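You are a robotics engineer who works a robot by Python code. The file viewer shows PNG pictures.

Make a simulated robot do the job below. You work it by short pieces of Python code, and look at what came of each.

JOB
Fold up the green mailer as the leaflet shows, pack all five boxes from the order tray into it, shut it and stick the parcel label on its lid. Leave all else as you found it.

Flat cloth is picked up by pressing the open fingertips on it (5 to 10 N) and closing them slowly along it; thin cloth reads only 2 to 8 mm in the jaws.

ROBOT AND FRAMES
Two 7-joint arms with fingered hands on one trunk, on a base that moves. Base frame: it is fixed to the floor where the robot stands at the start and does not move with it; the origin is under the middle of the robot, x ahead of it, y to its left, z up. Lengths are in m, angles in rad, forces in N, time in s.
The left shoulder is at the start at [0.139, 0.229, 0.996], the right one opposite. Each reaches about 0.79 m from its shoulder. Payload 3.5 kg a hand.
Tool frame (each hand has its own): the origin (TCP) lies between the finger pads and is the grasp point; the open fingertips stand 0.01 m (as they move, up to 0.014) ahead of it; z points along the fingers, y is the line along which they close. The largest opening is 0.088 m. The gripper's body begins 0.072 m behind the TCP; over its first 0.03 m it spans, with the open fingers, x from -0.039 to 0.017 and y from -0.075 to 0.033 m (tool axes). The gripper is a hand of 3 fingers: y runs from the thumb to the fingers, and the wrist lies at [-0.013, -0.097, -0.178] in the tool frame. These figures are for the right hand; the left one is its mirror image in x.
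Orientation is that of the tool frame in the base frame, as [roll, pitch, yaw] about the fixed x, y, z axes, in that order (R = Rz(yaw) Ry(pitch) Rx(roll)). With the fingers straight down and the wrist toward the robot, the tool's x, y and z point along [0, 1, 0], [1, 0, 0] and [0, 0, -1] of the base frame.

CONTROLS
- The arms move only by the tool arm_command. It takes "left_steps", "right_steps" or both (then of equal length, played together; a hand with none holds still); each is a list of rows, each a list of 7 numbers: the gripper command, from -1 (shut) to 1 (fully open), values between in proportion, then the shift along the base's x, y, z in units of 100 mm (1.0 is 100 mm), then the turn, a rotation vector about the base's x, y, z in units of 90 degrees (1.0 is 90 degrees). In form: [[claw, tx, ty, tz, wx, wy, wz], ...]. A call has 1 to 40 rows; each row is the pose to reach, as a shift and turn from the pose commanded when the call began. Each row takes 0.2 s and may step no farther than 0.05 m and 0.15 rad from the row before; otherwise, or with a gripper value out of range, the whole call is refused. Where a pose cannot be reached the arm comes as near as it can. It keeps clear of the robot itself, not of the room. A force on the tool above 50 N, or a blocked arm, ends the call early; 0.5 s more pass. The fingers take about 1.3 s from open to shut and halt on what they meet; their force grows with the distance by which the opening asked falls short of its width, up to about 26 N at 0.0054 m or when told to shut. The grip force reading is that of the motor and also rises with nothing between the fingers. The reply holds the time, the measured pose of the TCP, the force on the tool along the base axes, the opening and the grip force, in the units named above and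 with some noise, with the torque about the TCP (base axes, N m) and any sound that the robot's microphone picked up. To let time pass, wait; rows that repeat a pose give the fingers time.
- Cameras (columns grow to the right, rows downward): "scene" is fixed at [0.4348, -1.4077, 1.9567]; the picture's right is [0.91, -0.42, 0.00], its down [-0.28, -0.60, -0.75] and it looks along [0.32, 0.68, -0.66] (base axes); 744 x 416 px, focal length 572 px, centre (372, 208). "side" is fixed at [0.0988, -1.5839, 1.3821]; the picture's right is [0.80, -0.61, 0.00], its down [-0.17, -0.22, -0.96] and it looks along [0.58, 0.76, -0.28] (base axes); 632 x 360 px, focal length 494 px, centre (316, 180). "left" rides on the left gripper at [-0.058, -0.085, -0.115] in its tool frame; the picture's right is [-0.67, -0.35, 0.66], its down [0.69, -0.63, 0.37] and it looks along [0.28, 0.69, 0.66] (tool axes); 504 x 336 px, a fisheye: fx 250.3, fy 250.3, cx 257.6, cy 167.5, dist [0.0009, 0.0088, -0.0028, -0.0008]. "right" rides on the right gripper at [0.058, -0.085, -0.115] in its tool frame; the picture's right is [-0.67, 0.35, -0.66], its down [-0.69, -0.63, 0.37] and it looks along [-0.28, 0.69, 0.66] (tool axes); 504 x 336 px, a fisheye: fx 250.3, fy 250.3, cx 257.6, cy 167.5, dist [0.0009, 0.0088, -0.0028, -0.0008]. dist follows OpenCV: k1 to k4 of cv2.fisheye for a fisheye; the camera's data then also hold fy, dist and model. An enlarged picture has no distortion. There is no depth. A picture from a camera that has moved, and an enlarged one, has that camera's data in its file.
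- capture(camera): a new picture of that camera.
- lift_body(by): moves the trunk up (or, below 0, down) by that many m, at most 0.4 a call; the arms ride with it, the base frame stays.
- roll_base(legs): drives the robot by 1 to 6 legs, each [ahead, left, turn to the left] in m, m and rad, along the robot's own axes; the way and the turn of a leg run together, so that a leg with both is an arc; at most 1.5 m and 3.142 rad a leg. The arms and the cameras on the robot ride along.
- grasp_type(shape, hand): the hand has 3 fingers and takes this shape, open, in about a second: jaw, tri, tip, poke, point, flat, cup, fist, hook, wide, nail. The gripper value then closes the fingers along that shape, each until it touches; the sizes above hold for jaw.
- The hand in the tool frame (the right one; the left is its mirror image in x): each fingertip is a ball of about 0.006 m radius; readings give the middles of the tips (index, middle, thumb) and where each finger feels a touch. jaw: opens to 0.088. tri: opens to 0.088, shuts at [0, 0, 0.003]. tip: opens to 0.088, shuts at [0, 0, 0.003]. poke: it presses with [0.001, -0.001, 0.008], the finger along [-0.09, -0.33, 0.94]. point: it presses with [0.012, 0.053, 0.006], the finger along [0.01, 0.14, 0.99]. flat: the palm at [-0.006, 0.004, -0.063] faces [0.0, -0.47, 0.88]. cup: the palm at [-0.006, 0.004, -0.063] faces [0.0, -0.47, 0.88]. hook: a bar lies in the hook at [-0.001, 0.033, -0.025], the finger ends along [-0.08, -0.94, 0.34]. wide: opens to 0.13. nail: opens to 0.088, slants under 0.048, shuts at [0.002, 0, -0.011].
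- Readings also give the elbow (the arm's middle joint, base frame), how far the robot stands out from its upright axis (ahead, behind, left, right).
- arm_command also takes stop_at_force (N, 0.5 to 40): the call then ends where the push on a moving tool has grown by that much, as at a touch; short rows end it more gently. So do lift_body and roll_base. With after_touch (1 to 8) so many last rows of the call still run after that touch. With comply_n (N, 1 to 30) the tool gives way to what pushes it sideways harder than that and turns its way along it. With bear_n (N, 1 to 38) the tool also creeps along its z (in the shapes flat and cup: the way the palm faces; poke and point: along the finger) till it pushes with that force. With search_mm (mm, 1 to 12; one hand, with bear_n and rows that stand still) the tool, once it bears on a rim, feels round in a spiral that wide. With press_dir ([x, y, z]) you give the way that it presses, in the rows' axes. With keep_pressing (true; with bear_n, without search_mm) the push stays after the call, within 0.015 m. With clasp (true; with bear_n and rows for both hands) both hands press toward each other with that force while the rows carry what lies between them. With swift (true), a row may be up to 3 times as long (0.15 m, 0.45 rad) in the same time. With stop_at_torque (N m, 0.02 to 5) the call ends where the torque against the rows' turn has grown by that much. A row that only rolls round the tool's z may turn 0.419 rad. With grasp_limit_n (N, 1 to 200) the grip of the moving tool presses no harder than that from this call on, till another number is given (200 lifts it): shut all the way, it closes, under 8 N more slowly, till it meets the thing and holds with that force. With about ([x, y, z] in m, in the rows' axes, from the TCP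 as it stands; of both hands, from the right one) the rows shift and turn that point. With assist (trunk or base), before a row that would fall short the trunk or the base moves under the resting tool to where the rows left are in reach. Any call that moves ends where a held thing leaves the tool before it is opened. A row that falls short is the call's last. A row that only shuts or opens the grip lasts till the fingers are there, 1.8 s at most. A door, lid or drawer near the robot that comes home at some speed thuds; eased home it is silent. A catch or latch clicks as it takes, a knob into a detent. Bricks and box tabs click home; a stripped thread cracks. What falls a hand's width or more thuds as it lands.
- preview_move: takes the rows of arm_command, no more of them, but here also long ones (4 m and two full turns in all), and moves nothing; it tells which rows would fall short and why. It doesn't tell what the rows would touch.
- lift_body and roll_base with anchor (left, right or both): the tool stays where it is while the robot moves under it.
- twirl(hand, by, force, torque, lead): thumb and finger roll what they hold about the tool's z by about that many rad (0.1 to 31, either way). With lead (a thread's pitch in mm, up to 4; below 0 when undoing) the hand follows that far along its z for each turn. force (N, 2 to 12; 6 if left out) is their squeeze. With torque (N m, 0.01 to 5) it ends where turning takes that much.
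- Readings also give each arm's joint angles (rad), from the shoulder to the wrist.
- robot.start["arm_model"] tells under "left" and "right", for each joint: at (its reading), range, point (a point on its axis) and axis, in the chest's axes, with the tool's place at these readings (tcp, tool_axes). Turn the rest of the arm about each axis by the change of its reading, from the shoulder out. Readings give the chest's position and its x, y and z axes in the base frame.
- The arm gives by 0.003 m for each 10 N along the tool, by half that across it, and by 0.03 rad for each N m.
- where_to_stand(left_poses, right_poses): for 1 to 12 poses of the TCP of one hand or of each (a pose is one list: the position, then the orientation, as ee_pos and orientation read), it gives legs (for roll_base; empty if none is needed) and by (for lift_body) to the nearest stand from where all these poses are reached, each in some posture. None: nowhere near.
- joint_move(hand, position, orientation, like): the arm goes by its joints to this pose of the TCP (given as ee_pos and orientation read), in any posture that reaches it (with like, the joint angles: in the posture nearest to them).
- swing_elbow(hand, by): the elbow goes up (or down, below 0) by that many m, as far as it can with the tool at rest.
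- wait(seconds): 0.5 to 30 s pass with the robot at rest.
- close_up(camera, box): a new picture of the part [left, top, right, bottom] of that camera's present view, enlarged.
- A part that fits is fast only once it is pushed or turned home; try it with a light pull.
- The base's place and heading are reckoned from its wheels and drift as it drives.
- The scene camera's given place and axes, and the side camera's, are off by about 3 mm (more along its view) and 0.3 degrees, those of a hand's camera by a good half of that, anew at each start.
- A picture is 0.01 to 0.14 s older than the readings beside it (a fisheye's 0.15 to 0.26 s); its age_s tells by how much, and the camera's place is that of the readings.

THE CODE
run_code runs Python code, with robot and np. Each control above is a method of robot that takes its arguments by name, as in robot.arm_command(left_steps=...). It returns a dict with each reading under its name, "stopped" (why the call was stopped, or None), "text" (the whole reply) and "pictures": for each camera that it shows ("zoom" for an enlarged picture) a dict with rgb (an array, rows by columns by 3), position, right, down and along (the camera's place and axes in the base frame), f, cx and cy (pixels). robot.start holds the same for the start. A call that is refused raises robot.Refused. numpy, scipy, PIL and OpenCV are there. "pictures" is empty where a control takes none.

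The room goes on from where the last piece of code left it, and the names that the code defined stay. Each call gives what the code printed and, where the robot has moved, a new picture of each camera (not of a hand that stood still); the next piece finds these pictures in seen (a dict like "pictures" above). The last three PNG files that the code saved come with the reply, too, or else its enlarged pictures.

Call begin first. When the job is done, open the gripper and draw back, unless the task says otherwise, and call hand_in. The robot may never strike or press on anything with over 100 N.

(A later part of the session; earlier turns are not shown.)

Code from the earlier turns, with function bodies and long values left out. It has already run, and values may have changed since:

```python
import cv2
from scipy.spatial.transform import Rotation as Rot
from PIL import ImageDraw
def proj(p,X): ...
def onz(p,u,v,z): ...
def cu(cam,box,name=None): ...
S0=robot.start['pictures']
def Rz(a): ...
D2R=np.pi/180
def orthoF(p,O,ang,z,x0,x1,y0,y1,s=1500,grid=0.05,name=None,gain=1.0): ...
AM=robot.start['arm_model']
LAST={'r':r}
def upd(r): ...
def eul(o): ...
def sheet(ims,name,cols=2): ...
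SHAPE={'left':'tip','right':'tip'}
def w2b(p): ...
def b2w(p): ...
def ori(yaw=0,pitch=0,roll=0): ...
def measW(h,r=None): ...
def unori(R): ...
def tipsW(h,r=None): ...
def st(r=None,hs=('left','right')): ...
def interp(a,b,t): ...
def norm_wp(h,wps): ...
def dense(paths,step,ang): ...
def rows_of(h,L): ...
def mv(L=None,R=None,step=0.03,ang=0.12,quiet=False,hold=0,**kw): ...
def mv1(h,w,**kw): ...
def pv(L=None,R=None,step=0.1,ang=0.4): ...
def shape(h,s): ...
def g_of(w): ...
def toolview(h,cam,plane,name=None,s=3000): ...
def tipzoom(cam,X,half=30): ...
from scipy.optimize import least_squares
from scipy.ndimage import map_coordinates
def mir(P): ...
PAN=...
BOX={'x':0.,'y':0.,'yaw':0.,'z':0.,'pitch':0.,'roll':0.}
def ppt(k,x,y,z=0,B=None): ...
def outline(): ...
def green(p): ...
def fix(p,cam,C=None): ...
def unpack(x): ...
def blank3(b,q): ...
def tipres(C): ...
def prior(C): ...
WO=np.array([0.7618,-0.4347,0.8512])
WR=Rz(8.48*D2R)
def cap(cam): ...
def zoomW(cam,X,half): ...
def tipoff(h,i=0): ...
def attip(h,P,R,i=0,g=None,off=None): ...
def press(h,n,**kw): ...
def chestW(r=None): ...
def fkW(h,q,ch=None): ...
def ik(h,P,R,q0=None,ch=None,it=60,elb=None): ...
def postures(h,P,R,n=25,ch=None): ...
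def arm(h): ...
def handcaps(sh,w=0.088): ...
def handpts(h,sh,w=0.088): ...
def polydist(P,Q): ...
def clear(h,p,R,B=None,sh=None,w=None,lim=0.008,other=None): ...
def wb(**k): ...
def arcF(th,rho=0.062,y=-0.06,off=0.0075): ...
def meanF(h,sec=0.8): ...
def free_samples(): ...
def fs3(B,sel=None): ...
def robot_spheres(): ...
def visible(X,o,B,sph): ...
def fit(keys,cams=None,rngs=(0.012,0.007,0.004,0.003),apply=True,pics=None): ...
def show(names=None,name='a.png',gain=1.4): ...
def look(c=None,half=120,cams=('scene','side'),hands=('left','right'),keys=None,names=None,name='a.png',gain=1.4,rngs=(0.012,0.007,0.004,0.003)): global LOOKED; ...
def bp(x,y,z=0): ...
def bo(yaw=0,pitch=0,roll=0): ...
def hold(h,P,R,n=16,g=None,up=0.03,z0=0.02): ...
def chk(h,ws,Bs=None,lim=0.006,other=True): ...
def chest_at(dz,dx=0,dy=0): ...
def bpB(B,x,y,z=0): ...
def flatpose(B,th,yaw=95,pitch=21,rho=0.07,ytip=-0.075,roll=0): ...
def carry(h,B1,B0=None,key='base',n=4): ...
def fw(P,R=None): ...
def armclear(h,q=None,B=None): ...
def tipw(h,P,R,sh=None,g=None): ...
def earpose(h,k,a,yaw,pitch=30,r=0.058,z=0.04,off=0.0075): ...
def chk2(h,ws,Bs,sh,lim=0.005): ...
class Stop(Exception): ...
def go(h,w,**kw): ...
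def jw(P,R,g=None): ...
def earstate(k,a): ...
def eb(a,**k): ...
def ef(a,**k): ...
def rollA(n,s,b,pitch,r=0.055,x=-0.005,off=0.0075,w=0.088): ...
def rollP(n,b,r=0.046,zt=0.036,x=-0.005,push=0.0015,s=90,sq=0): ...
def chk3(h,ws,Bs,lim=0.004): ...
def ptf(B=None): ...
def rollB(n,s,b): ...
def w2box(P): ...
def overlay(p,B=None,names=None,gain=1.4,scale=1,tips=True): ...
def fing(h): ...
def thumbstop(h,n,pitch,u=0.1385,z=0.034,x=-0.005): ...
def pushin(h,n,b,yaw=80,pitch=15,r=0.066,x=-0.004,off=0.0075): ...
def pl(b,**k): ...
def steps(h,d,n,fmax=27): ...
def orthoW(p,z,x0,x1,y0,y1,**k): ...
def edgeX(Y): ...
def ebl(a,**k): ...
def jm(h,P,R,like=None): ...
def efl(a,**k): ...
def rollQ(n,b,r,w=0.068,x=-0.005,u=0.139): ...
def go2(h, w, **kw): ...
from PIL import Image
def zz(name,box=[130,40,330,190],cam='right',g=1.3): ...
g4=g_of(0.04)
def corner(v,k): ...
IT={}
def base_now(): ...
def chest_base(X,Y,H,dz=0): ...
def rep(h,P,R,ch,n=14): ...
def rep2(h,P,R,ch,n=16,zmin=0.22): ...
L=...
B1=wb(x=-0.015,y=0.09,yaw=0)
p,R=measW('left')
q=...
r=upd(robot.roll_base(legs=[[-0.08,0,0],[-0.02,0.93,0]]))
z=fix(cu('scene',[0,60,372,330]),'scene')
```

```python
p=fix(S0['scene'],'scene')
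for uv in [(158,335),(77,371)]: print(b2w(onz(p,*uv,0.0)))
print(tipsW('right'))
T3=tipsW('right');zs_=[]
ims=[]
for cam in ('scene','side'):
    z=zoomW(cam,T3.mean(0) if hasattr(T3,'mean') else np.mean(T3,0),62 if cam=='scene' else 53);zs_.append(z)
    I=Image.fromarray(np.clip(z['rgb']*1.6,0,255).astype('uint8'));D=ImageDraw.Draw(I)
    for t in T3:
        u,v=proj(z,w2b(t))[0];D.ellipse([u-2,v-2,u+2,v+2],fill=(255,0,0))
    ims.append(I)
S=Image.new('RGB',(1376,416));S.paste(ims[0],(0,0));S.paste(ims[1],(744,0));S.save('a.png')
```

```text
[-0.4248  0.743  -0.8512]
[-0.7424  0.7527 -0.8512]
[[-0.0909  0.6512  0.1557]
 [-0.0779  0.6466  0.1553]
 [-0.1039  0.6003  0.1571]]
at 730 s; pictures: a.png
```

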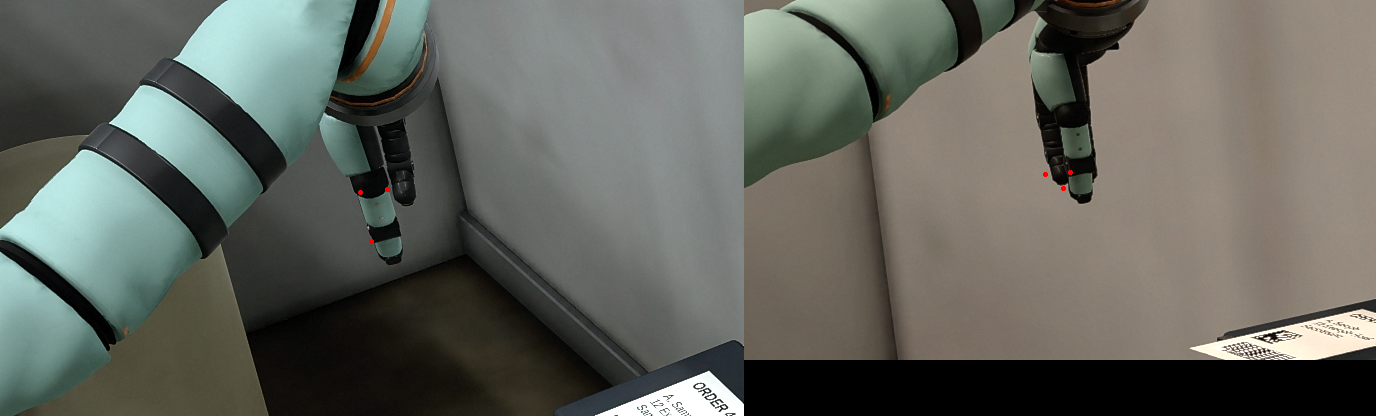

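```python
r=upd(robot.roll_base(legs=[[0.40,-0.05,0]],stop_at_force=10));print(r['stopped'],base_now(),r['stands out']);st()
```

```text
None [-0.1572  0.9034 -0.8024] [0.511, 0.248, 0.578, 0.554]
t=738.5 stop=None
 l p=[0.2646 1.1008 0.2002] o=[-80.   10.1  -0.4] F=[ 0.3 -0.7 -0.7] w=0.0397 g=0.1 tip0=[0.2637 1.0741 0.2009]
 r p=[0.3171 0.5728 0.1585] o=[70.   0.1  0.2] F=[ 0.5  0.3 -0.4] w=0.0397 g=0.1 tip0=[0.3216 0.5988 0.1556]
at 739 s; pictures: scene, right, left, side
```

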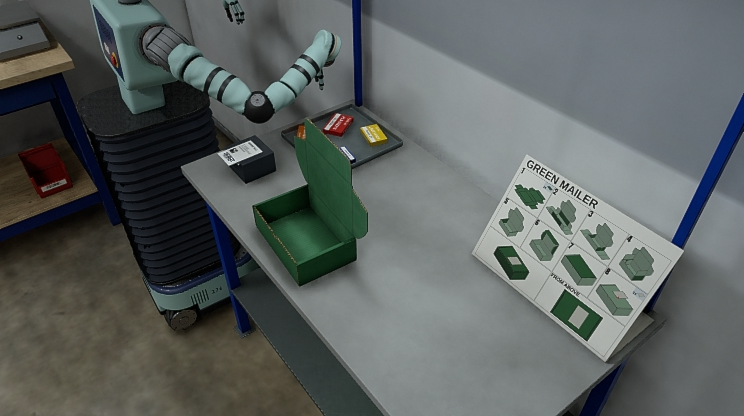

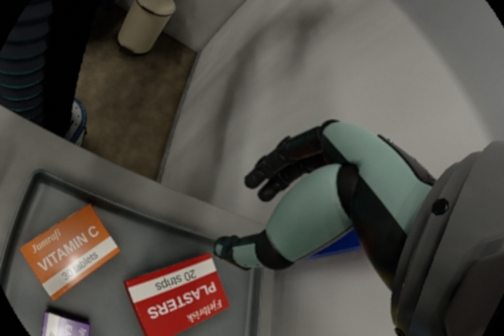

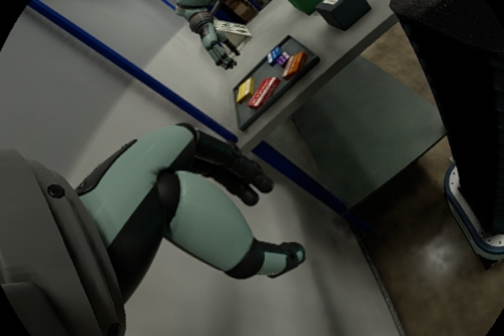

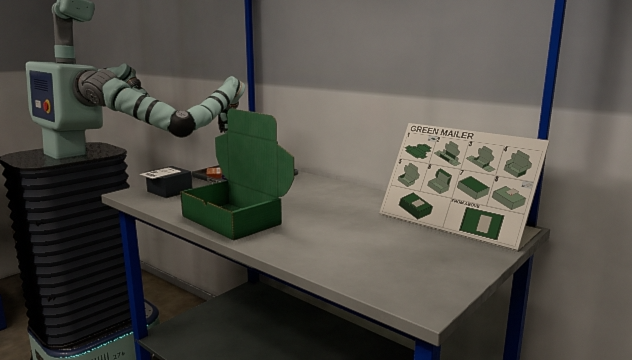

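```python
WO0=WO.copy();WR0=WR.copy();DR=[np.eye(3),np.zeros(3)]   # true base -> odometry
_fix0=fix
def fix(p,cam,C=None):
    q=_fix0(p,cam,C)
    if cam in('scene','side'):
        q['position']=DR[0]@q['position']+DR[1]
        for k in('right','down','along'): q[k]=DR[0]@q[k]
    return q
def orthoW(p,z,x0,x1,y0,y1,**k): return orthoF(p,WO[:2],np.arctan2(WR[1,0],WR[0,0]),WO[2]+z,x0,x1,y0,y1,**k)
def add_drift(dx,dy,da,c=(0,0)):
    # things known at W-point X are seen by the hand cameras at Rz(da)(X-c)+c+d
    global WO,WR
    Q=Rz(da*D2R);c=np.r_[c,0.];t=c-Q@c+[dx,dy,0]
    WO=WO+WR@t;WR=WR@Q
    DR[0]=WR@WR0.T;DR[1]=WO-DR[0]@WO0
def base_now():
    x,y,h=LAST['r']['robot x, y, heading'];return np.r_[b2w([x,y,0])[:2],np.degrees(h-np.arctan2(WR[1,0],WR[0,0]))]
EDG=[('A','B',[0,1,0],'t'),('B','C',[1,0,0],'t'),('C','D',[0,-1,0],'t'),('D','A',[-1,0,0],'t'),('a','b',[0,1,0],'b'),('b','c',[1,0,0],'b'),('c','d',[0,-1,0],'b'),('d','a',[-1,0,0],'b')]
def cub_pts(v):
    X=[];Tn=[];N=[];K=[]
    for a,b,n,k in EDG:
        A,B=corner(v,a),corner(v,b)
        for t in np.linspace(0.1,0.9,12): X.append(A+(B-A)*t);Tn.append((B-A)/np.linalg.norm(B-A));N.append(Rz(v[2]*D2R)@n);K.append(k)
    return np.array(X),np.array(Tn),np.array(N),np.array(K)
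def cub_obs(v,p,rng,sph,mask=None):
    X,Tn,N,K=cub_pts(v);o=b2w(p['position']);face=((o-X)*N).sum(1)/np.linalg.norm(o-X,axis=1)
    ok=((K=='t')&(face<0.05))|((K=='b')&(face>0.15))|((K=='t')&(face>0.3))
    H,W=p['rgb'].shape[:2];uv=proj(p,w2b(X));ok&=(((w2b(X)-p['position'])@p['along'])>0.02)&(uv.min(1)>8)&(uv[:,0]<W-8)&(uv[:,1]<H-8)
    idx=np.where(ok)[0]
    if len(idx): idx=idx[visible(X[idx],o,BOX,sph)]
    if len(idx)==0: return None
    im=p.setdefault('_log',np.log(cv2.GaussianBlur(p['rgb'].astype(np.float32),(0,0),0.7)+12))
    tg=proj(p,w2b(X[idx]+Tn[idx]*0.002))-uv[idx];ln=np.linalg.norm(tg,axis=1);n=np.c_[-tg[:,1],tg[:,0]]/ln[:,None];tg/=ln[:,None]
    ppm=p['f']/np.linalg.norm(X[idx]-o,axis=1);ts=np.arange(-rng-0.001,rng+0.00101,0.00025);prof=0
    for sft in(-1.5,0,1.5):
        P=uv[idx][:,None]+n[:,None]*(ts[None,:,None]*ppm[:,None,None])+tg[:,None]*sft
        prof=prof+np.stack([map_coordinates(im[...,c],[P[...,1],P[...,0]],order=1,mode='nearest') for c in range(3)],-1)/3
    g=np.linalg.norm(np.diff(prof,axis=1),axis=2);sco=np.stack([np.convolve(a,np.hanning(10)[1:-1],'valid') for a in g]);tt=ts[4:4+sco.shape[1]]
    sco=np.minimum(sco,0.25+0.3*sco)*np.exp(-0.5*(tt/rng)**2);j=sco.argmax(1);good=(sco.max(1)>0.05)&(j>0)&(j<len(tt)-1)
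    return idx[good],(uv[idx]+n*(tt[j]*ppm)[:,None])[good],n[good],ppm[good]
def moved(v,x,c):
    w=np.array(v,float);w[:2]=(Rz(x[2]*D2R)[:2,:2]@(w[:2]-c))+c+x[:2]*0.001;w[2]+=x[2];return w
def cub_fit(vs,pics,x0=(0,0,0),rngs=(0.006,0.003,0.002)):
    # one rigid planar shift (mm, mm, deg about the mean centre) of the cuboids vs
    c=np.mean([v[:2] for v in vs],0);x=np.array(x0,float);sph=robot_spheres()
    for rng in rngs:
        O=[(v,p,cub_obs(moved(v,x,c),p,rng,p.get('_sph',sph))) for v in vs for p in pics];O=[t for t in O if t[2] is not None and len(t[2][0])]
        def res(x): return np.concatenate([((proj(p,w2b(cub_pts(moved(v,x,c))[0][o[0]]))-o[1])*o[2]).sum(1)/o[3]*1000 for v,p,o in O])
        so=least_squares(res,x,loss='cauchy',f_scale=max(0.7,rng*200));x=so.x
    print('shift',np.round(x,2),'about',np.round(c,3),'n',len(so.fun),'med',round(float(np.median(abs(so.fun))),2));return x,c
def cub_show(vs,pics,name='a.png',s=2,gain=1.3):
    ims=[]
    for p in pics:
        I=Image.fromarray(np.clip(p['rgb']*gain,0,255).astype('uint8'));I=I.resize((int(I.width*s),int(I.height*s)),Image.LANCZOS);D=ImageDraw.Draw(I)
        for v in vs:
            X,_,N,K=cub_pts(v);X=X[(K=='t')|(((b2w(p['position'])-X)*N).sum(1)>0)]
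            for u,w in proj(p,w2b(X))*s+(s-1)/2-0.5*(s-1): D.ellipse([u-1.2,w-1.2,u+1.2,w+1.2],fill=(0,255,255))
        ims.append(I)
    S=Image.new('RGB',(sum(i.width for i in ims),max(i.height for i in ims)));x=0
    for i in ims: S.paste(i,(x,0));x+=i.width
    S.save(name)
Rr=[([0.26,0.5,0.17],ori(25,5),None),([0.30,0.47,0.16],ori(5,10),None)]
r=pv(R=Rr)
if 'every row' in r['text']:
    go('right',Rr,step=0.025);arm('right')
    P1=cap('right');P1['_sph']=robot_spheres()
    cub_show(list(IT.values()),[P1],s=2.5)
```

```text
3 rows: every row is in reach
right fingertips at the last pose, as now bent (base frame): [[1.013, 0.085, 1.014], [1.016, 0.071, 1.014], [0.963, 0.068, 1.006]]
t=740.9 stop=None
 r p=[0.3003 0.4706 0.161 ] o=[ 5.4  9.8 -0. ] F=[-0.1  0.3  0.1] w=0.0397 g=0.0 tip0=[0.3258 0.4777 0.1625]
  > right joints allow a turn about the tool's z of: [1.396, -2.269]
right q [ 0.08   1.1    0.241  1.986  1.429 -1.361  0.59 ] elbow [-0.0901  0.394   0.2233] trunk [-0.285, 0.17]
at 741 s; pictures: scene, right, side, a.png
```

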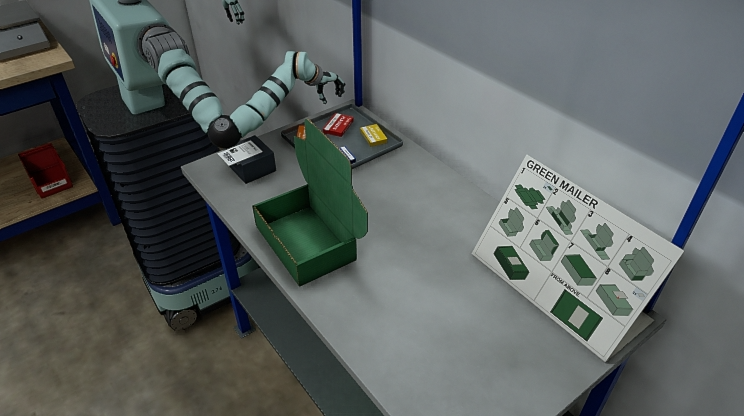

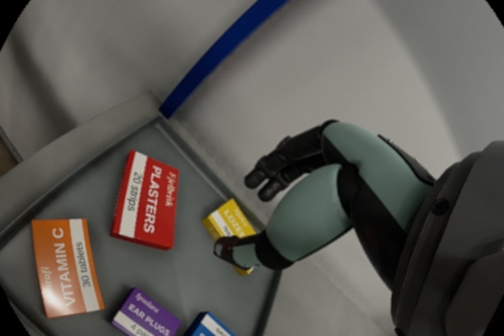

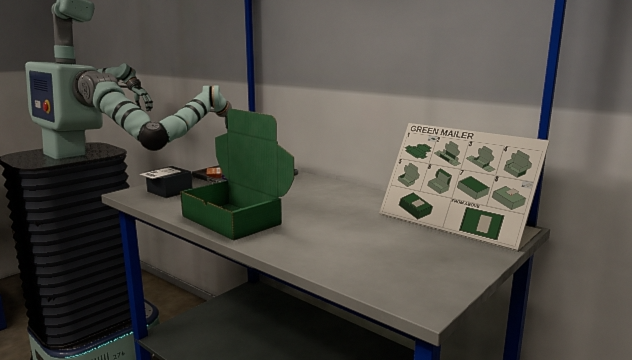

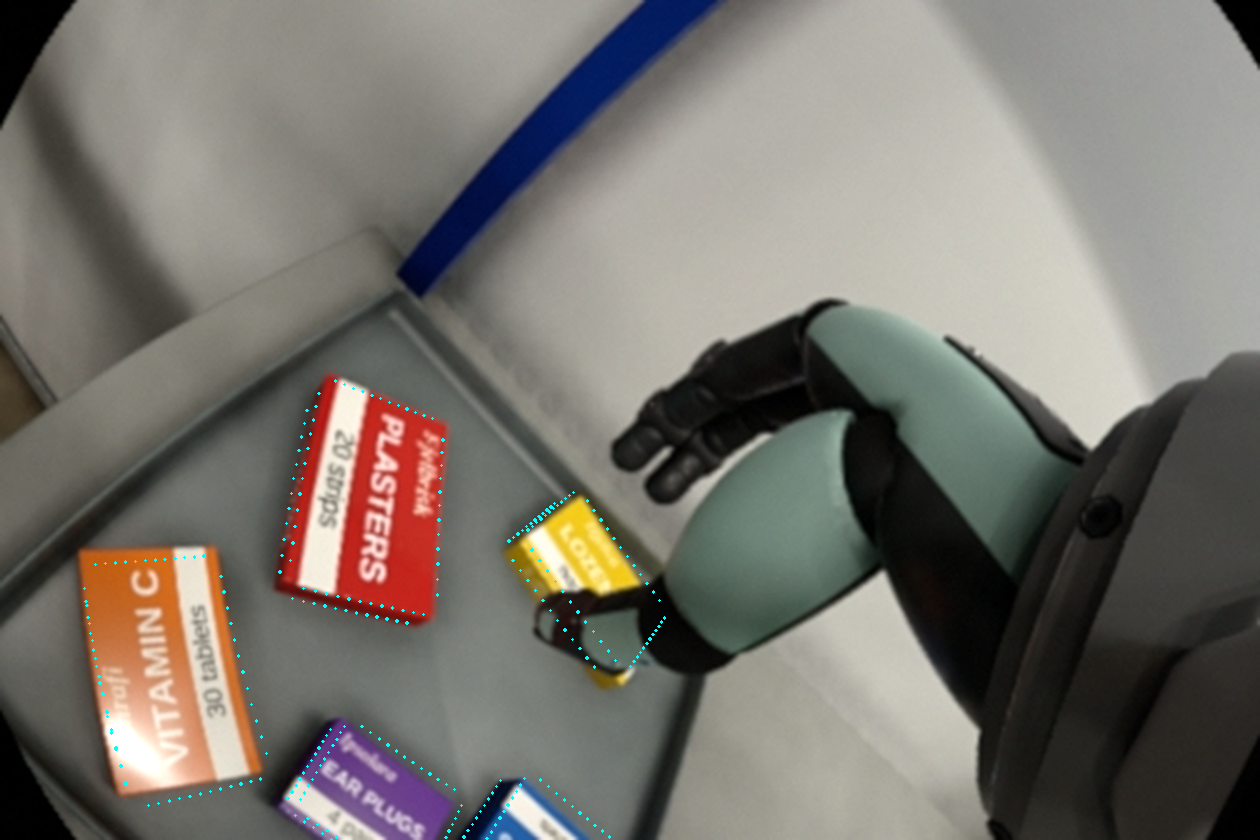

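```python
r=upd(robot.swing_elbow(hand='right',by=0.08));arm('right')
Rr=[([0.27,0.40,0.16],ori(-15,0),None)]
r=pv(R=Rr)
if 'every row' in r['text']:
    go('right',Rr,step=0.025);arm('right')
    P2=cap('right');P2['_sph']=robot_spheres()
    x,c=cub_fit(list(IT.values()),[P1,P2],rngs=(0.012,0.008,0.005,0.003,0.002))
    for p in(P1,P2): cub_fit(list(IT.values()),[p],x0=x)
    cub_show([moved(v,x,c) for v in IT.values()],[P1,P2],s=1.9)
```

```text
right q [ 0.012  1.367  0.099  1.983  1.408 -1.054  0.656] elbow [-0.1055  0.3705  0.2958] trunk [-0.285, 0.17]
1 rows: every row is in reach
right fingertips at the last pose, as now bent (base frame): [[0.997, 0.003, 1.007], [0.995, -0.011, 1.007], [0.943, 0.004, 1.008]]
t=743.4 stop=None
 r p=[0.2716 0.4    0.158 ] o=[-14.7  -0.1  -0.2] F=[ 1.1  0.1 -0.7] w=0.0397 g=0.0 tip0=[0.2979 0.398  0.1549]
  > right joints allow a turn about the tool's z of: [1.396, -1.92]
right q [-0.084  1.51   0.143  1.89   1.478 -1.21   0.963] elbow [-0.1119  0.3662  0.3397] trunk [-0.285, 0.17]
shift [-4.2   4.94 -1.22] about [0.302 0.444] n 387 med 0.46
shift [-2.79  2.17 -2.36] about [0.302 0.444] n 173 med 0.38
shift [-5.24  5.2  -0.76] about [0.302 0.444] n 225 med 0.37
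at 743 s; pictures: scene, right, side, a.png
```

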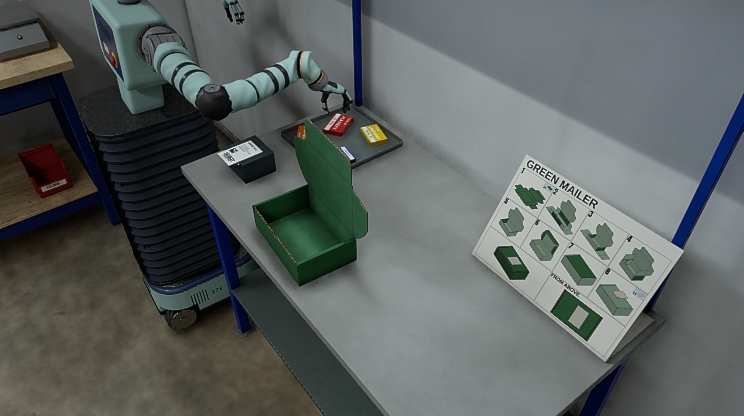

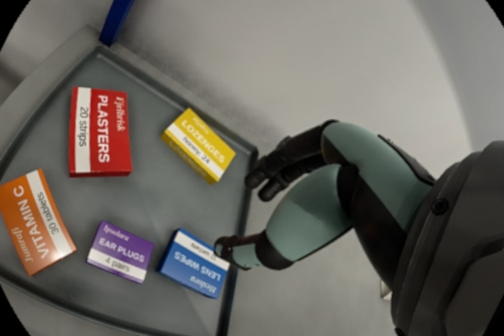

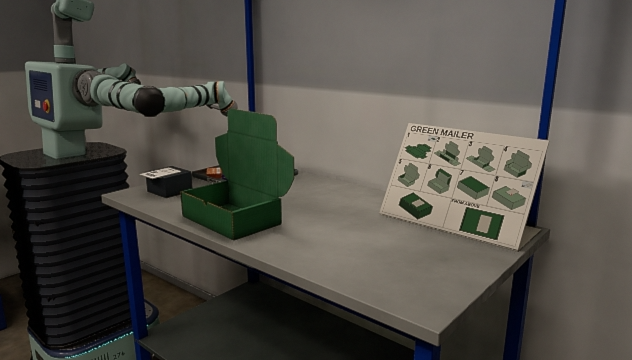

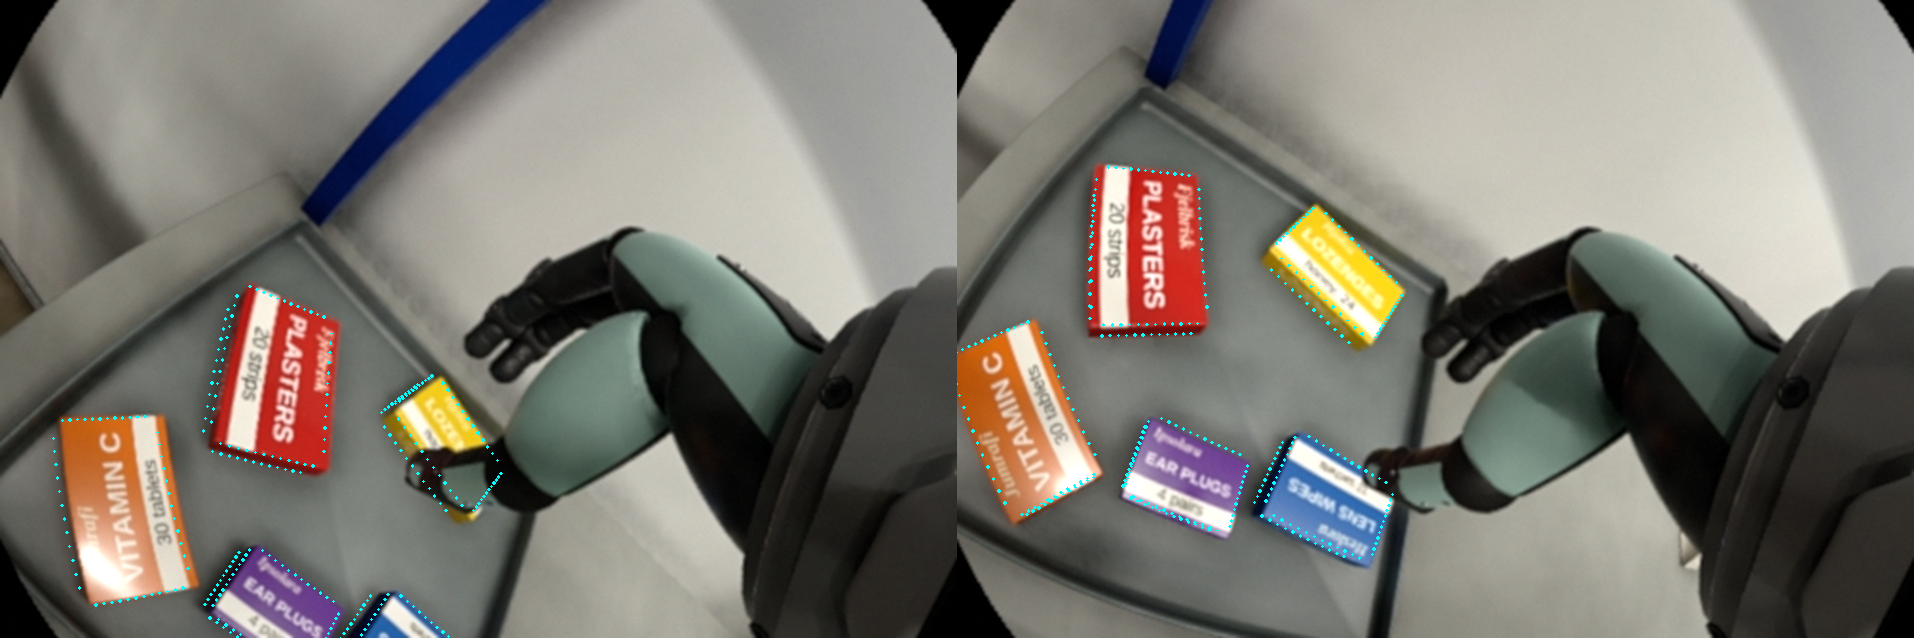

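```python
def snap(h='right',w=0.5):
    if w: upd(robot.wait(seconds=w))
    p=cap(h);p['_sph']=robot_spheres();return p
P3=snap();x,c=cub_fit(list(IT.values()),[P3],x0=x)
go('right',[([0.25,0.46,0.13],ori(-25,0),None)],step=0.025,quiet=True)
P4=snap();cub_fit(list(IT.values()),[P4],x0=x)
x,c=cub_fit(list(IT.values()),[P3,P4],x0=x)
for n,v in IT.items(): print(n,end=' ');cub_fit([moved(v,x,c)],[P3,P4],rngs=(0.004,0.002,0.0015))
cub_show([moved(v,x,c) for v in IT.values()],[P3,P4],s=1.9)
```

```text
shift [-5.07  4.44 -0.78] about [0.302 0.444] n 227 med 0.29
shift [-5.75  4.75 -1.19] about [0.302 0.444] n 206 med 0.26
shift [-5.36  4.57 -0.97] about [0.302 0.444] n 427 med 0.3
yellow shift [-0.66  0.15 -0.08] about [0.41  0.399] n 109 med 0.25
red shift [ 0.28  0.76 -0.25] about [0.346 0.52 ] n 108 med 0.23
orange shift [ 0.36 -0.06 -0.57] about [0.225 0.53 ] n 76 med 0.22
purple shift [-0.64 -0.06  0.12] about [0.24  0.439] n 77 med 0.21
blue shift [ 0.63 -1.39  0.53] about [0.261 0.355] n 62 med 0.23
at 745 s; pictures: scene, right, side, a.png
```

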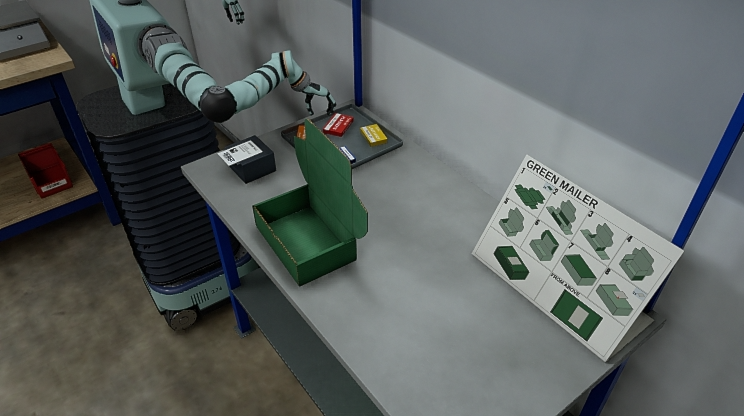

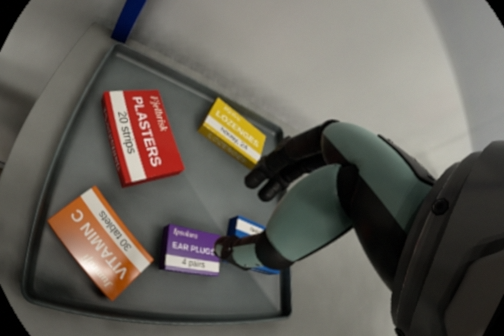

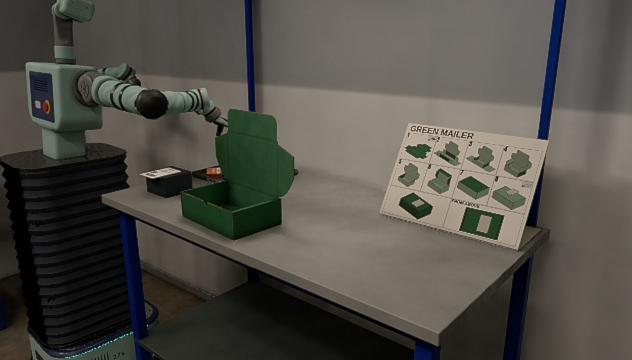

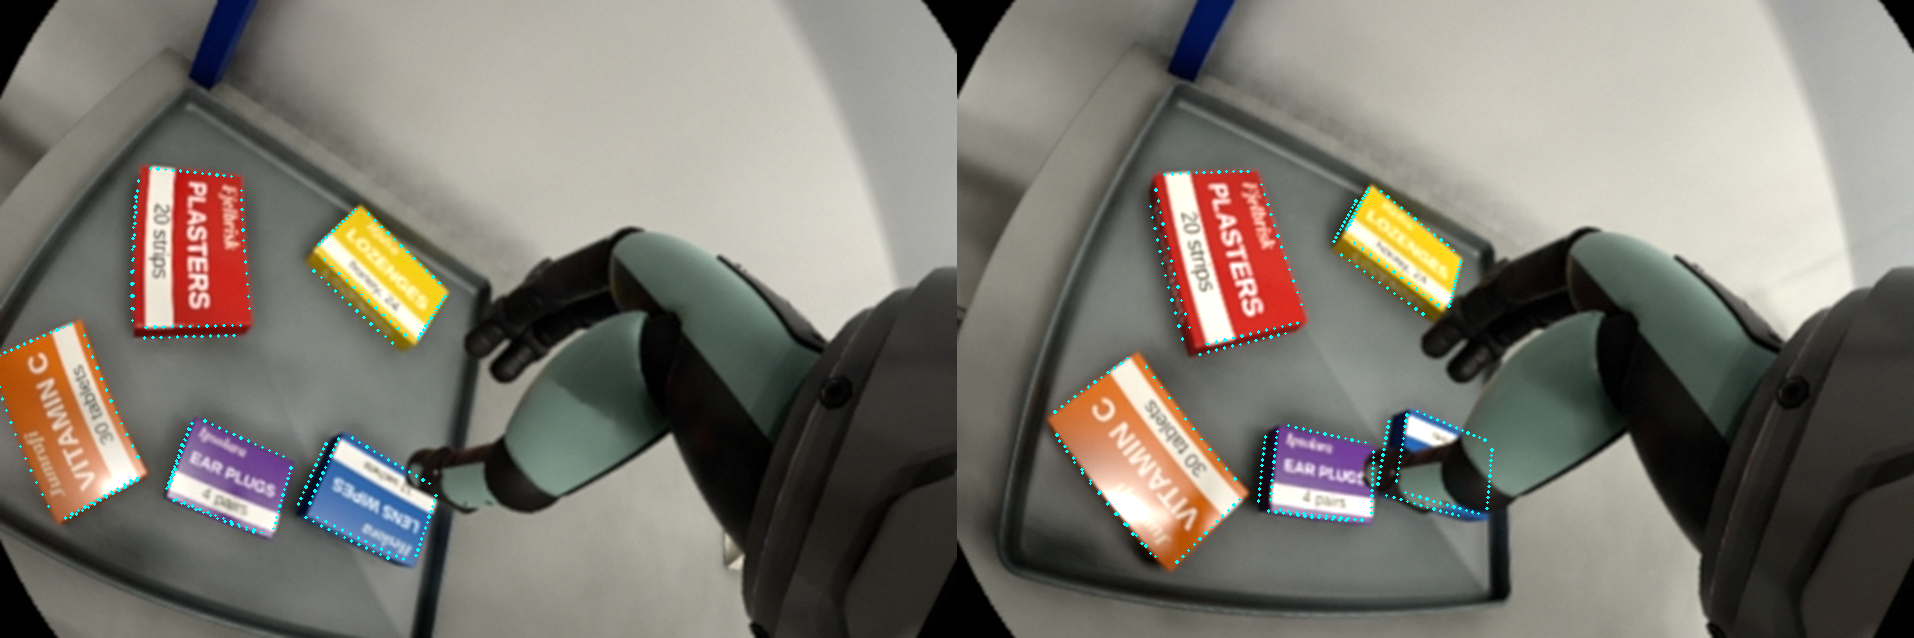

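```python
add_drift(x[0]/1000,x[1]/1000,x[2],c)
IT['blue']=moved(IT['blue'],np.array([0.6,-1.4,0.5]),IT['blue'][:2]);IT['yellow'][0]-=0.0006;IT['red'][1]+=0.0007;IT['purple'][0]-=0.0006
print(base_now())
def boxdist(X,lo,hi): return np.linalg.norm(np.maximum(np.maximum(np.array(lo)-X,X-np.array(hi)),0),axis=1)
OBST={'disp':([-0.08,0.41,0],[0.11,0.56,0.09]),'post':([0.47,0.56,0],[0.53,0.63,2]),'wall':([0.52,-1,-1],[1,2,2])}
def sim(h,wps,q0=None,start=None,item=None,B=None,step=0.02,ang=0.1,w=None,sh=None,verbose=True):
    # follow the waypoints with my IK; report the least clearances (mm), joint margin and IK error
    p,R=start or measW(h);q=np.array(LAST['r'][h+'_joint angles'] if q0 is None else q0,float);ch=chestW();lim=np.array(AM[h]['range']);F=ptf(B)
    for i,wp in enumerate(wps):
        P=np.array(wp[0],float);Q=wp[1];rv=Rot.from_matrix(Q@R.T).as_rotvec();n=int(max(1,np.ceil(np.linalg.norm(P-p)/step),np.ceil(np.linalg.norm(rv)/ang)));out={};mg=9;er=0
        if len(wp)>2 and wp[2] is not None and wp[2]>-1: w=(wp[2]+1)*0.044
        for t in np.linspace(0,1,n+1)[1:]:
            pt=p+(P-p)*t;Rt=Rot.from_rotvec(rv*t).as_matrix()@R;q,e,pts=ik(h,pt,Rt,q,ch);er=max(er,e);mg=min(mg,np.minimum(q-lim[:,0],lim[:,1]-q).min())
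            A=np.r_[np.linspace(pts[1],pts[3],8),np.linspace(pts[3],pts[5],10),np.linspace(pts[5],pts[6],3)];ra=np.r_[np.full(8,0.068),np.linspace(0.06,0.05,10),np.full(3,0.05)]
            N,H,r=handpts(h,sh or SHAPE[h],0.06 if w is None else w);H=H@Rt.T+pt;sets=[('arm',A,ra),('hand',H,r)]
            if item is not None:
                G=np.array([[a*item[0]/2,b*item[1]/2,c_] for a in np.linspace(-1,1,5) for b in(-1,0,1) for c_ in(-0.008,0.01)])@Rt.T+pt;sets.append(('item',G,0*G[:,0]))
            for nm,X,rr in sets:
                for k,(lo,hi) in OBST.items(): d=(boxdist(X,lo,hi)-rr).min();out[nm+':'+k]=min(out.get(nm+':'+k,9),d)
                if nm=='arm': out['arm:table']=min(out.get('arm:table',9),(X[:,2]-rr).min())
                for k in PAN:
                    if k=='base' or k[0]=='e': continue
                    L=(X-F[k][1])@F[k][0];d=(np.hypot(polydist(np.array(PAN[k][3]),L[:,:2]),L[:,2])-rr).min();out[nm+':'+k]=min(out.get(nm+':'+k,9),d)
        p,R=P,Q
        if verbose: print(i,'mg %.2f err %.4f'%(mg,er),'e',np.round(pts[3],2),np.round(q,1),{k:round(v*1000) for k,v in out.items() if v<0.025})
    return q
def gyaw(v): return (v[2]+180)%180-90
def route(v,Y,zp,X=-0.012):
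    a=gyaw(v);g=np.array([v[0],v[1],0.0135]);R=ori(a)
    return [(g+[0,0,0.07],R,None),(g,R,None),(g+[0,0,0.07],R,None),([0.20,0.42,0.125],ori(-10),None),([0.06,0.365,0.125],ori(0),None),([-0.02,0.34,0.125],ori(-10),None),(bp(-0.015,0.14,0.125),bo(-55),None),(bp(X,Y,0.115),bo(-90),None),(bp(X,Y,zp),bo(-90),None)]
sim('right',route(IT['red'],-0.05,0.013),item=(0.1025,0.069),w=0.085)
```

```text
[-0.1596  0.8909  0.1706]
0 mg 0.40 err 0.0000 e [0.05 0.43 0.24] [ 0.7  1.  -0.6  1.8  1.3 -2.1  2.3] {}
1 mg 0.72 err 0.0000 e [0.04 0.44 0.21] [ 0.6  0.9 -0.7  1.7  1.  -1.9  2.2] {}
2 mg 0.70 err 0.0000 e [0.05 0.43 0.23] [ 0.7  1.  -0.6  1.8  1.3 -2.1  2.3] {}
3 mg 0.38 err 0.0002 e [-0.17  0.36  0.37] [-0.7  1.5  0.5  2.1  1.3 -0.9  1. ] {}
4 mg 0.07 err 0.0000 e [-0.32  0.41  0.34] [-1.1  1.   0.9  2.2  1.8 -1.   0.1] {'item:disp': 25}
5 mg 0.03 err 0.0001 e [-0.37  0.47  0.31] [-1.1  0.7  1.   2.2  1.8 -1.1  0.1] {}
6 mg 0.03 err 0.0000 e [-0.35  0.44  0.31] [-1.1  0.9  1.   2.   1.3 -1.2  1. ] {}
7 mg 0.11 err 0.0000 e [-0.21  0.37  0.31] [-0.6  1.3  0.7  1.1  1.3 -1.3  1.3] {'hand:lid': 16, 'hand:tuck': 17}
8 mg 0.54 err 0.0000 e [-0.19  0.37  0.26] [-0.4  1.2  0.5  0.9  1.1 -1.   1.2] {'hand:lid': 16, 'hand:tuck': 23, 'hand:sR': 15, 'hand:tR': 10, 'hand:iR': 9, 'item:front': 18}
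at 745 s; pictures: none, as the robot has not moved
```

```python
def pick(n,along=0.0,extra=0.018,side=0.0,yaw=None):
    v=IT[n];a=gyaw(v) if yaw is None else yaw;R=ori(a);w=min(0.088,v[4]+extra)
    g=lambda v,z: np.array([v[0],v[1],z])+R@[along,side,0]
    hov=[(g(v,0.085),R,g_of(w))]
    r=pv(R=hov+[(g(v,0.017),R,None)])
    if 'every row' not in r['text']: raise Stop('preview')
    go('right',hov,step=0.025,quiet=True);arm('right')
    p=snap();x,c=cub_fit([v],[p],rngs=(0.004,0.002,0.0015))
    if np.hypot(x[0],x[1])<2.5 and abs(x[2])<2: v=moved(v,x*0.5,c);IT[n]=v
    go('right',[(g(v,0.04),R,None)],step=0.012,quiet=True)
    go('right',[(g(v,0.0172),R,None)],step=0.005,stop_at_force=3)
    go('right',[(None,None,-1)],hold=2,grasp_limit_n=10)
    p,_=measW('right');HELD.update(n=n,dz=p[2]-v[6],along=along)
    go('right',[(p+[0,0,0.02],R,None)],step=0.005,quiet=True)
    go('right',[(p+[0,0,0.08],R,None)],step=0.012,hold=3)
HELD={}
pick('red')
```

```text
3 rows: every row is in reach
right fingertips at the last pose, as now bent (base frame): [[1.048, 0.116, 0.865], [1.038, 0.107, 0.865], [1.009, 0.152, 0.866]]
right q [ 0.665  1.021 -0.565  1.819  1.279 -2.164  2.327] elbow [0.0476 0.4233 0.2352] trunk [-0.285, 0.17]
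shift [3.41 1.25 0.12] about [0.351 0.517] n 33 med 0.24
t=749.9 stop=None
 r p=[0.3492 0.5165 0.0175] o=[-55.4  -0.   -0. ] F=[-0.2  1.   1.1] w=0.0811 g=0.1 tip0=[0.3814 0.4789 0.0156]
  > right joints allow a turn about the tool's z of: [1.571, -3.316]
t=751.4 stop=None
 r p=[0.3492 0.5164 0.0176] o=[-55.4  -0.    0.1] F=[-0.3  0.5 -0.8] w=0.0634 g=9.9 tip0=[0.375  0.4866 0.0145]
  > left_mean force: [0.17, -0.12, 0.17]
  > right_mean force: [-0.19, 0.0, 0.01]
  > right_touch: [[0.0059, 0.0347, 0.0041], [-0.009, 0.0361, 0.003], [0.0003, -0.0337, 0.0032]]
  > right joints allow a turn about the tool's z of: [1.571, -3.316]
t=754.5 stop=None
 r p=[0.3496 0.5165 0.0984] o=[-55.3   0.    0.2] F=[-0.2 -0.1 -0.4] w=0.0643 g=9.7 tip0=[0.3757 0.4883 0.0951]
  > left_mean force: [0.12, -0.07, -0.03]
  > right_mean force: [0.02, 0.44, -0.25]
  > right_touch: [[0.0054, 0.0359, 0.0031], [-0.0089, 0.0353, 0.0026], [0.0003, -0.0342, 0.0028]]
  > right joints allow a turn about the tool's z of: [0.349, -3.491]
at 755 s; pictures: scene, right, side
```

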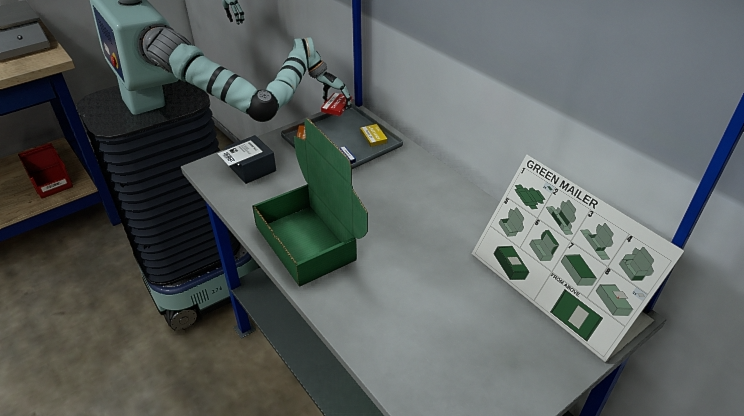

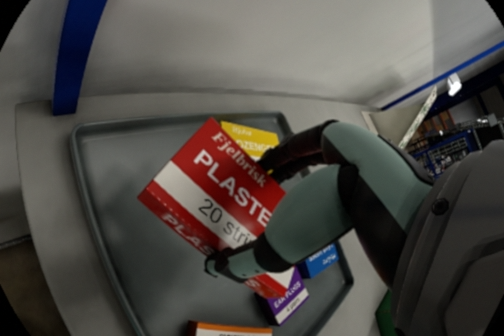

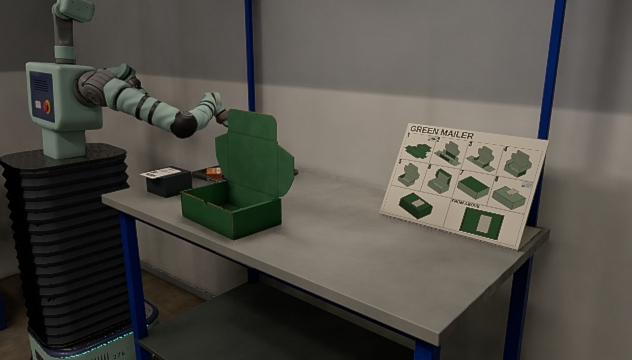

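```python
TR=lambda: [([0.22,0.43,0.125],ori(-15),None),([0.06,0.365,0.128],ori(-3),None),([-0.02,0.335,0.128],ori(-15),None),(bp(-0.015,0.13,0.125),bo(-58),None)]
ws=TR();r=pv(R=ws,step=0.05,ang=0.2)
if 'every row' in r['text']:
    for w in ws:
        go('right',[w],step=0.022,ang=0.1,quiet=True);arm('right')
    upd(robot.wait(seconds=0.5))
    look(hands=('right',));B0=dict(BOX)
    fit(['x','y','yaw'],cams=['scene','side'],rngs=(0.006,0.004,0.003));fit(['x','y','yaw'],cams=['right'],rngs=(0.008,0.005,0.003),apply=False)
```

```text
14 rows: every row is in reach
right fingertips at the last pose, as now bent (base frame): [[0.717, -0.24, 0.973], [0.706, -0.25, 0.973], [0.666, -0.184, 0.974]]
right q [-0.412  1.506  0.262  2.133  1.237 -1.115  1.201] elbow [-0.1472  0.3529  0.3502] trunk [-0.285, 0.17]
right q [-0.866  0.89   0.894  2.183  1.707 -1.251  0.236] elbow [-0.3157  0.4276  0.2793] trunk [-0.291, 0.164]
right q [-0.899  0.588  1.077  2.218  1.74  -1.426  0.204] elbow [-0.3594  0.4931  0.2387] trunk [-0.291, 0.164]
right q [-0.785  0.74   1.044  1.993  1.304 -1.518  0.986] elbow [-0.3228  0.4499  0.2375] trunk [-0.291, 0.164]
fit {'x': '-16.9(0.2)', 'y': '88.7(0.2)', 'yaw': '-1.1(0.1)'} n 762 med 0.51
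fit {'x': '-18.0(0.3)', 'y': '90.3(0.3)', 'yaw': '-1.7(0.1)'} n 228 med 0.56
at 763 s; pictures: scene, right, side, a.png
```

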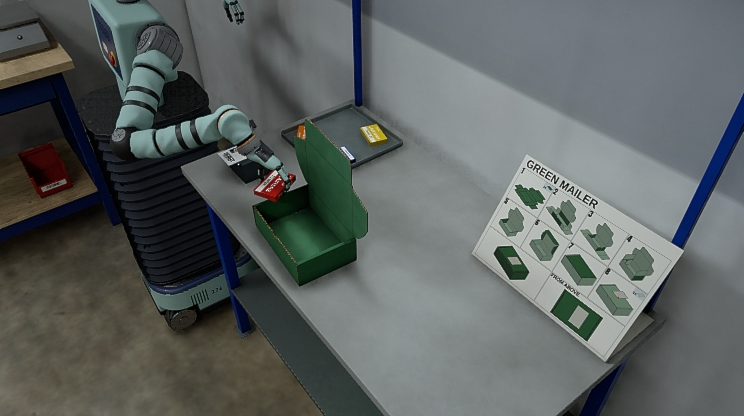

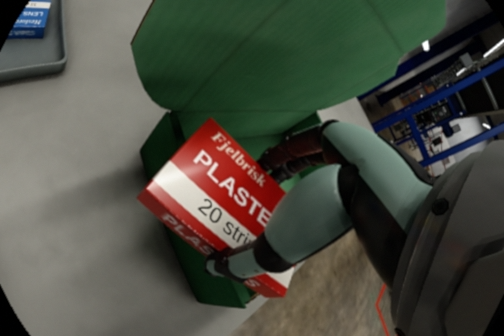

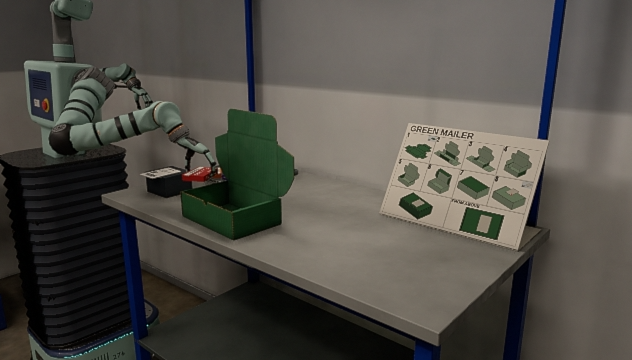

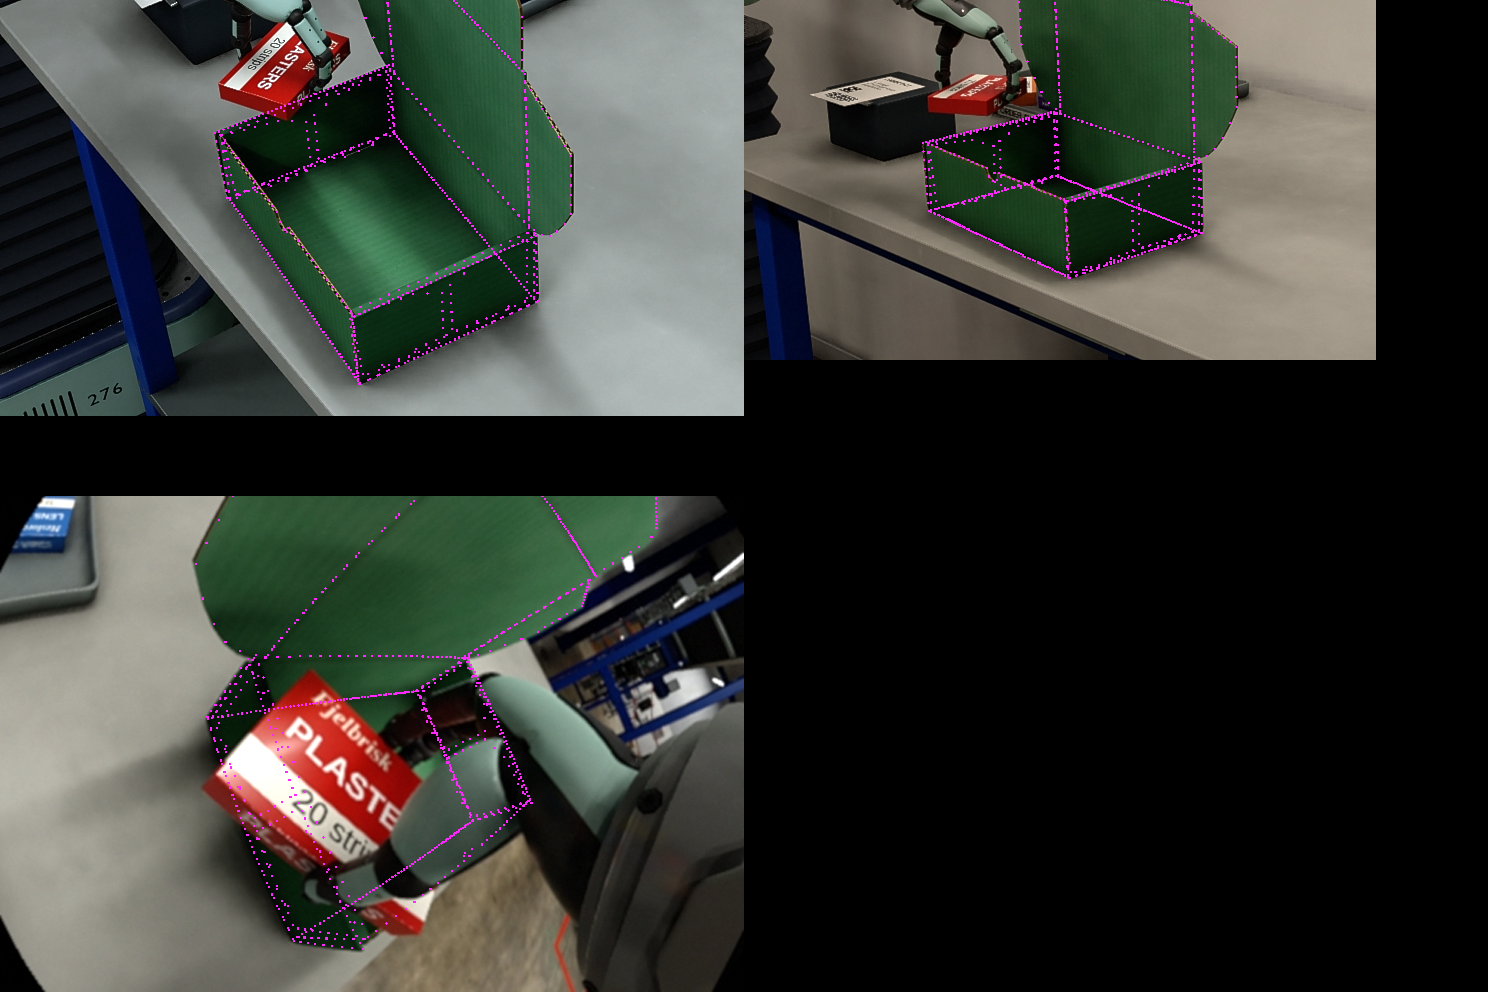

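```python
def place(Y,zfloor,X=-0.010):
    n=HELD['n'];v=IT[n];R=bo(-90);zp=zfloor+HELD['dz'];off=R@[HELD['along'],0,0]
    ws=[(bp(X,Y,0.115)+off,R,None),(bp(X,Y,zp+0.012)+off,R,None),(bp(X,Y,zp-0.003)+off,R,None)]
    r=pv(R=ws,step=0.05,ang=0.2)
    if 'every row' not in r['text']: raise Stop('preview')
    go('right',ws[:1],step=0.02,ang=0.08,quiet=True);arm('right')
    go('right',ws[1:2],step=0.01,stop_at_force=4,quiet=True)
    r=mv(R=ws[2:],step=0.002,stop_at_force=2.0);print('expected z',round(zp,4))
    if not r['stopped'] and r['right_wrist_force'][2]<0.8: print('no touch felt')
    go('right',[(None,None,g_of(min(0.085,v[4]+0.014)))],hold=3,quiet=True)
    p,R=measW('right')
    go('right',[(p+[0,0,0.025],R,None)],step=0.006,quiet=True)
    go('right',[(np.r_[p[:2],0.115],R,None)],step=0.015,quiet=True)
    PL[n]=np.array([*bp(X,Y,0)[:2],BOX['yaw'],v[3],v[4],v[5],zfloor])
PL={}
place(-0.05,0.003)
go('right',[(bp(-0.015,0.10,0.125),bo(-65),None)],step=0.022,quiet=True)
p=snap();cub_fit([PL['red']],[p],rngs=(0.005,0.003,0.002));z=zoomW('scene',bp(0,0,0.03),80);cub_show([PL['red']],[p,z],s=1.3)
```

```text
7 rows: every row is in reach
right fingertips at the last pose, as now bent (base frame): [[0.725, -0.429, 0.861], [0.711, -0.431, 0.861], [0.711, -0.354, 0.861]]
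right q [-0.419  1.124  0.883  1.119  1.072 -1.459  1.164] elbow [-0.198   0.3776  0.2674] trunk [-0.291, 0.164]
t=772.3 stop=stopped in row 7 (right hand): the force on the tool changed by as much as was asked; the commanded pose now lies on the row's line, as far along as the tool got
 r p=[-0.0276  0.0389  0.0163] o=[-91.1   0.   -0.1] F=[0.1 0.1 0.7] w=0.0639 g=10.4 tip0=[-0.0228  0.0016  0.0139]
  > right_touch: [[0.005, 0.0352, 0.0033], [-0.0086, 0.0346, 0.0031], [-0.0002, -0.035, 0.0017]]
  > right joints allow a turn about the tool's z of: [0.873, -0.873]
  > stopped in row 7 (right hand): the force on the tool changed by as much as was asked; the commanded pose now lies on the row's line, as far along as the tool got
expected z 0.0156
shift [-2.9  -0.03  0.79] about [-0.028  0.039] n 32 med 0.2
at 780 s; pictures: scene, right, side, a.png
```

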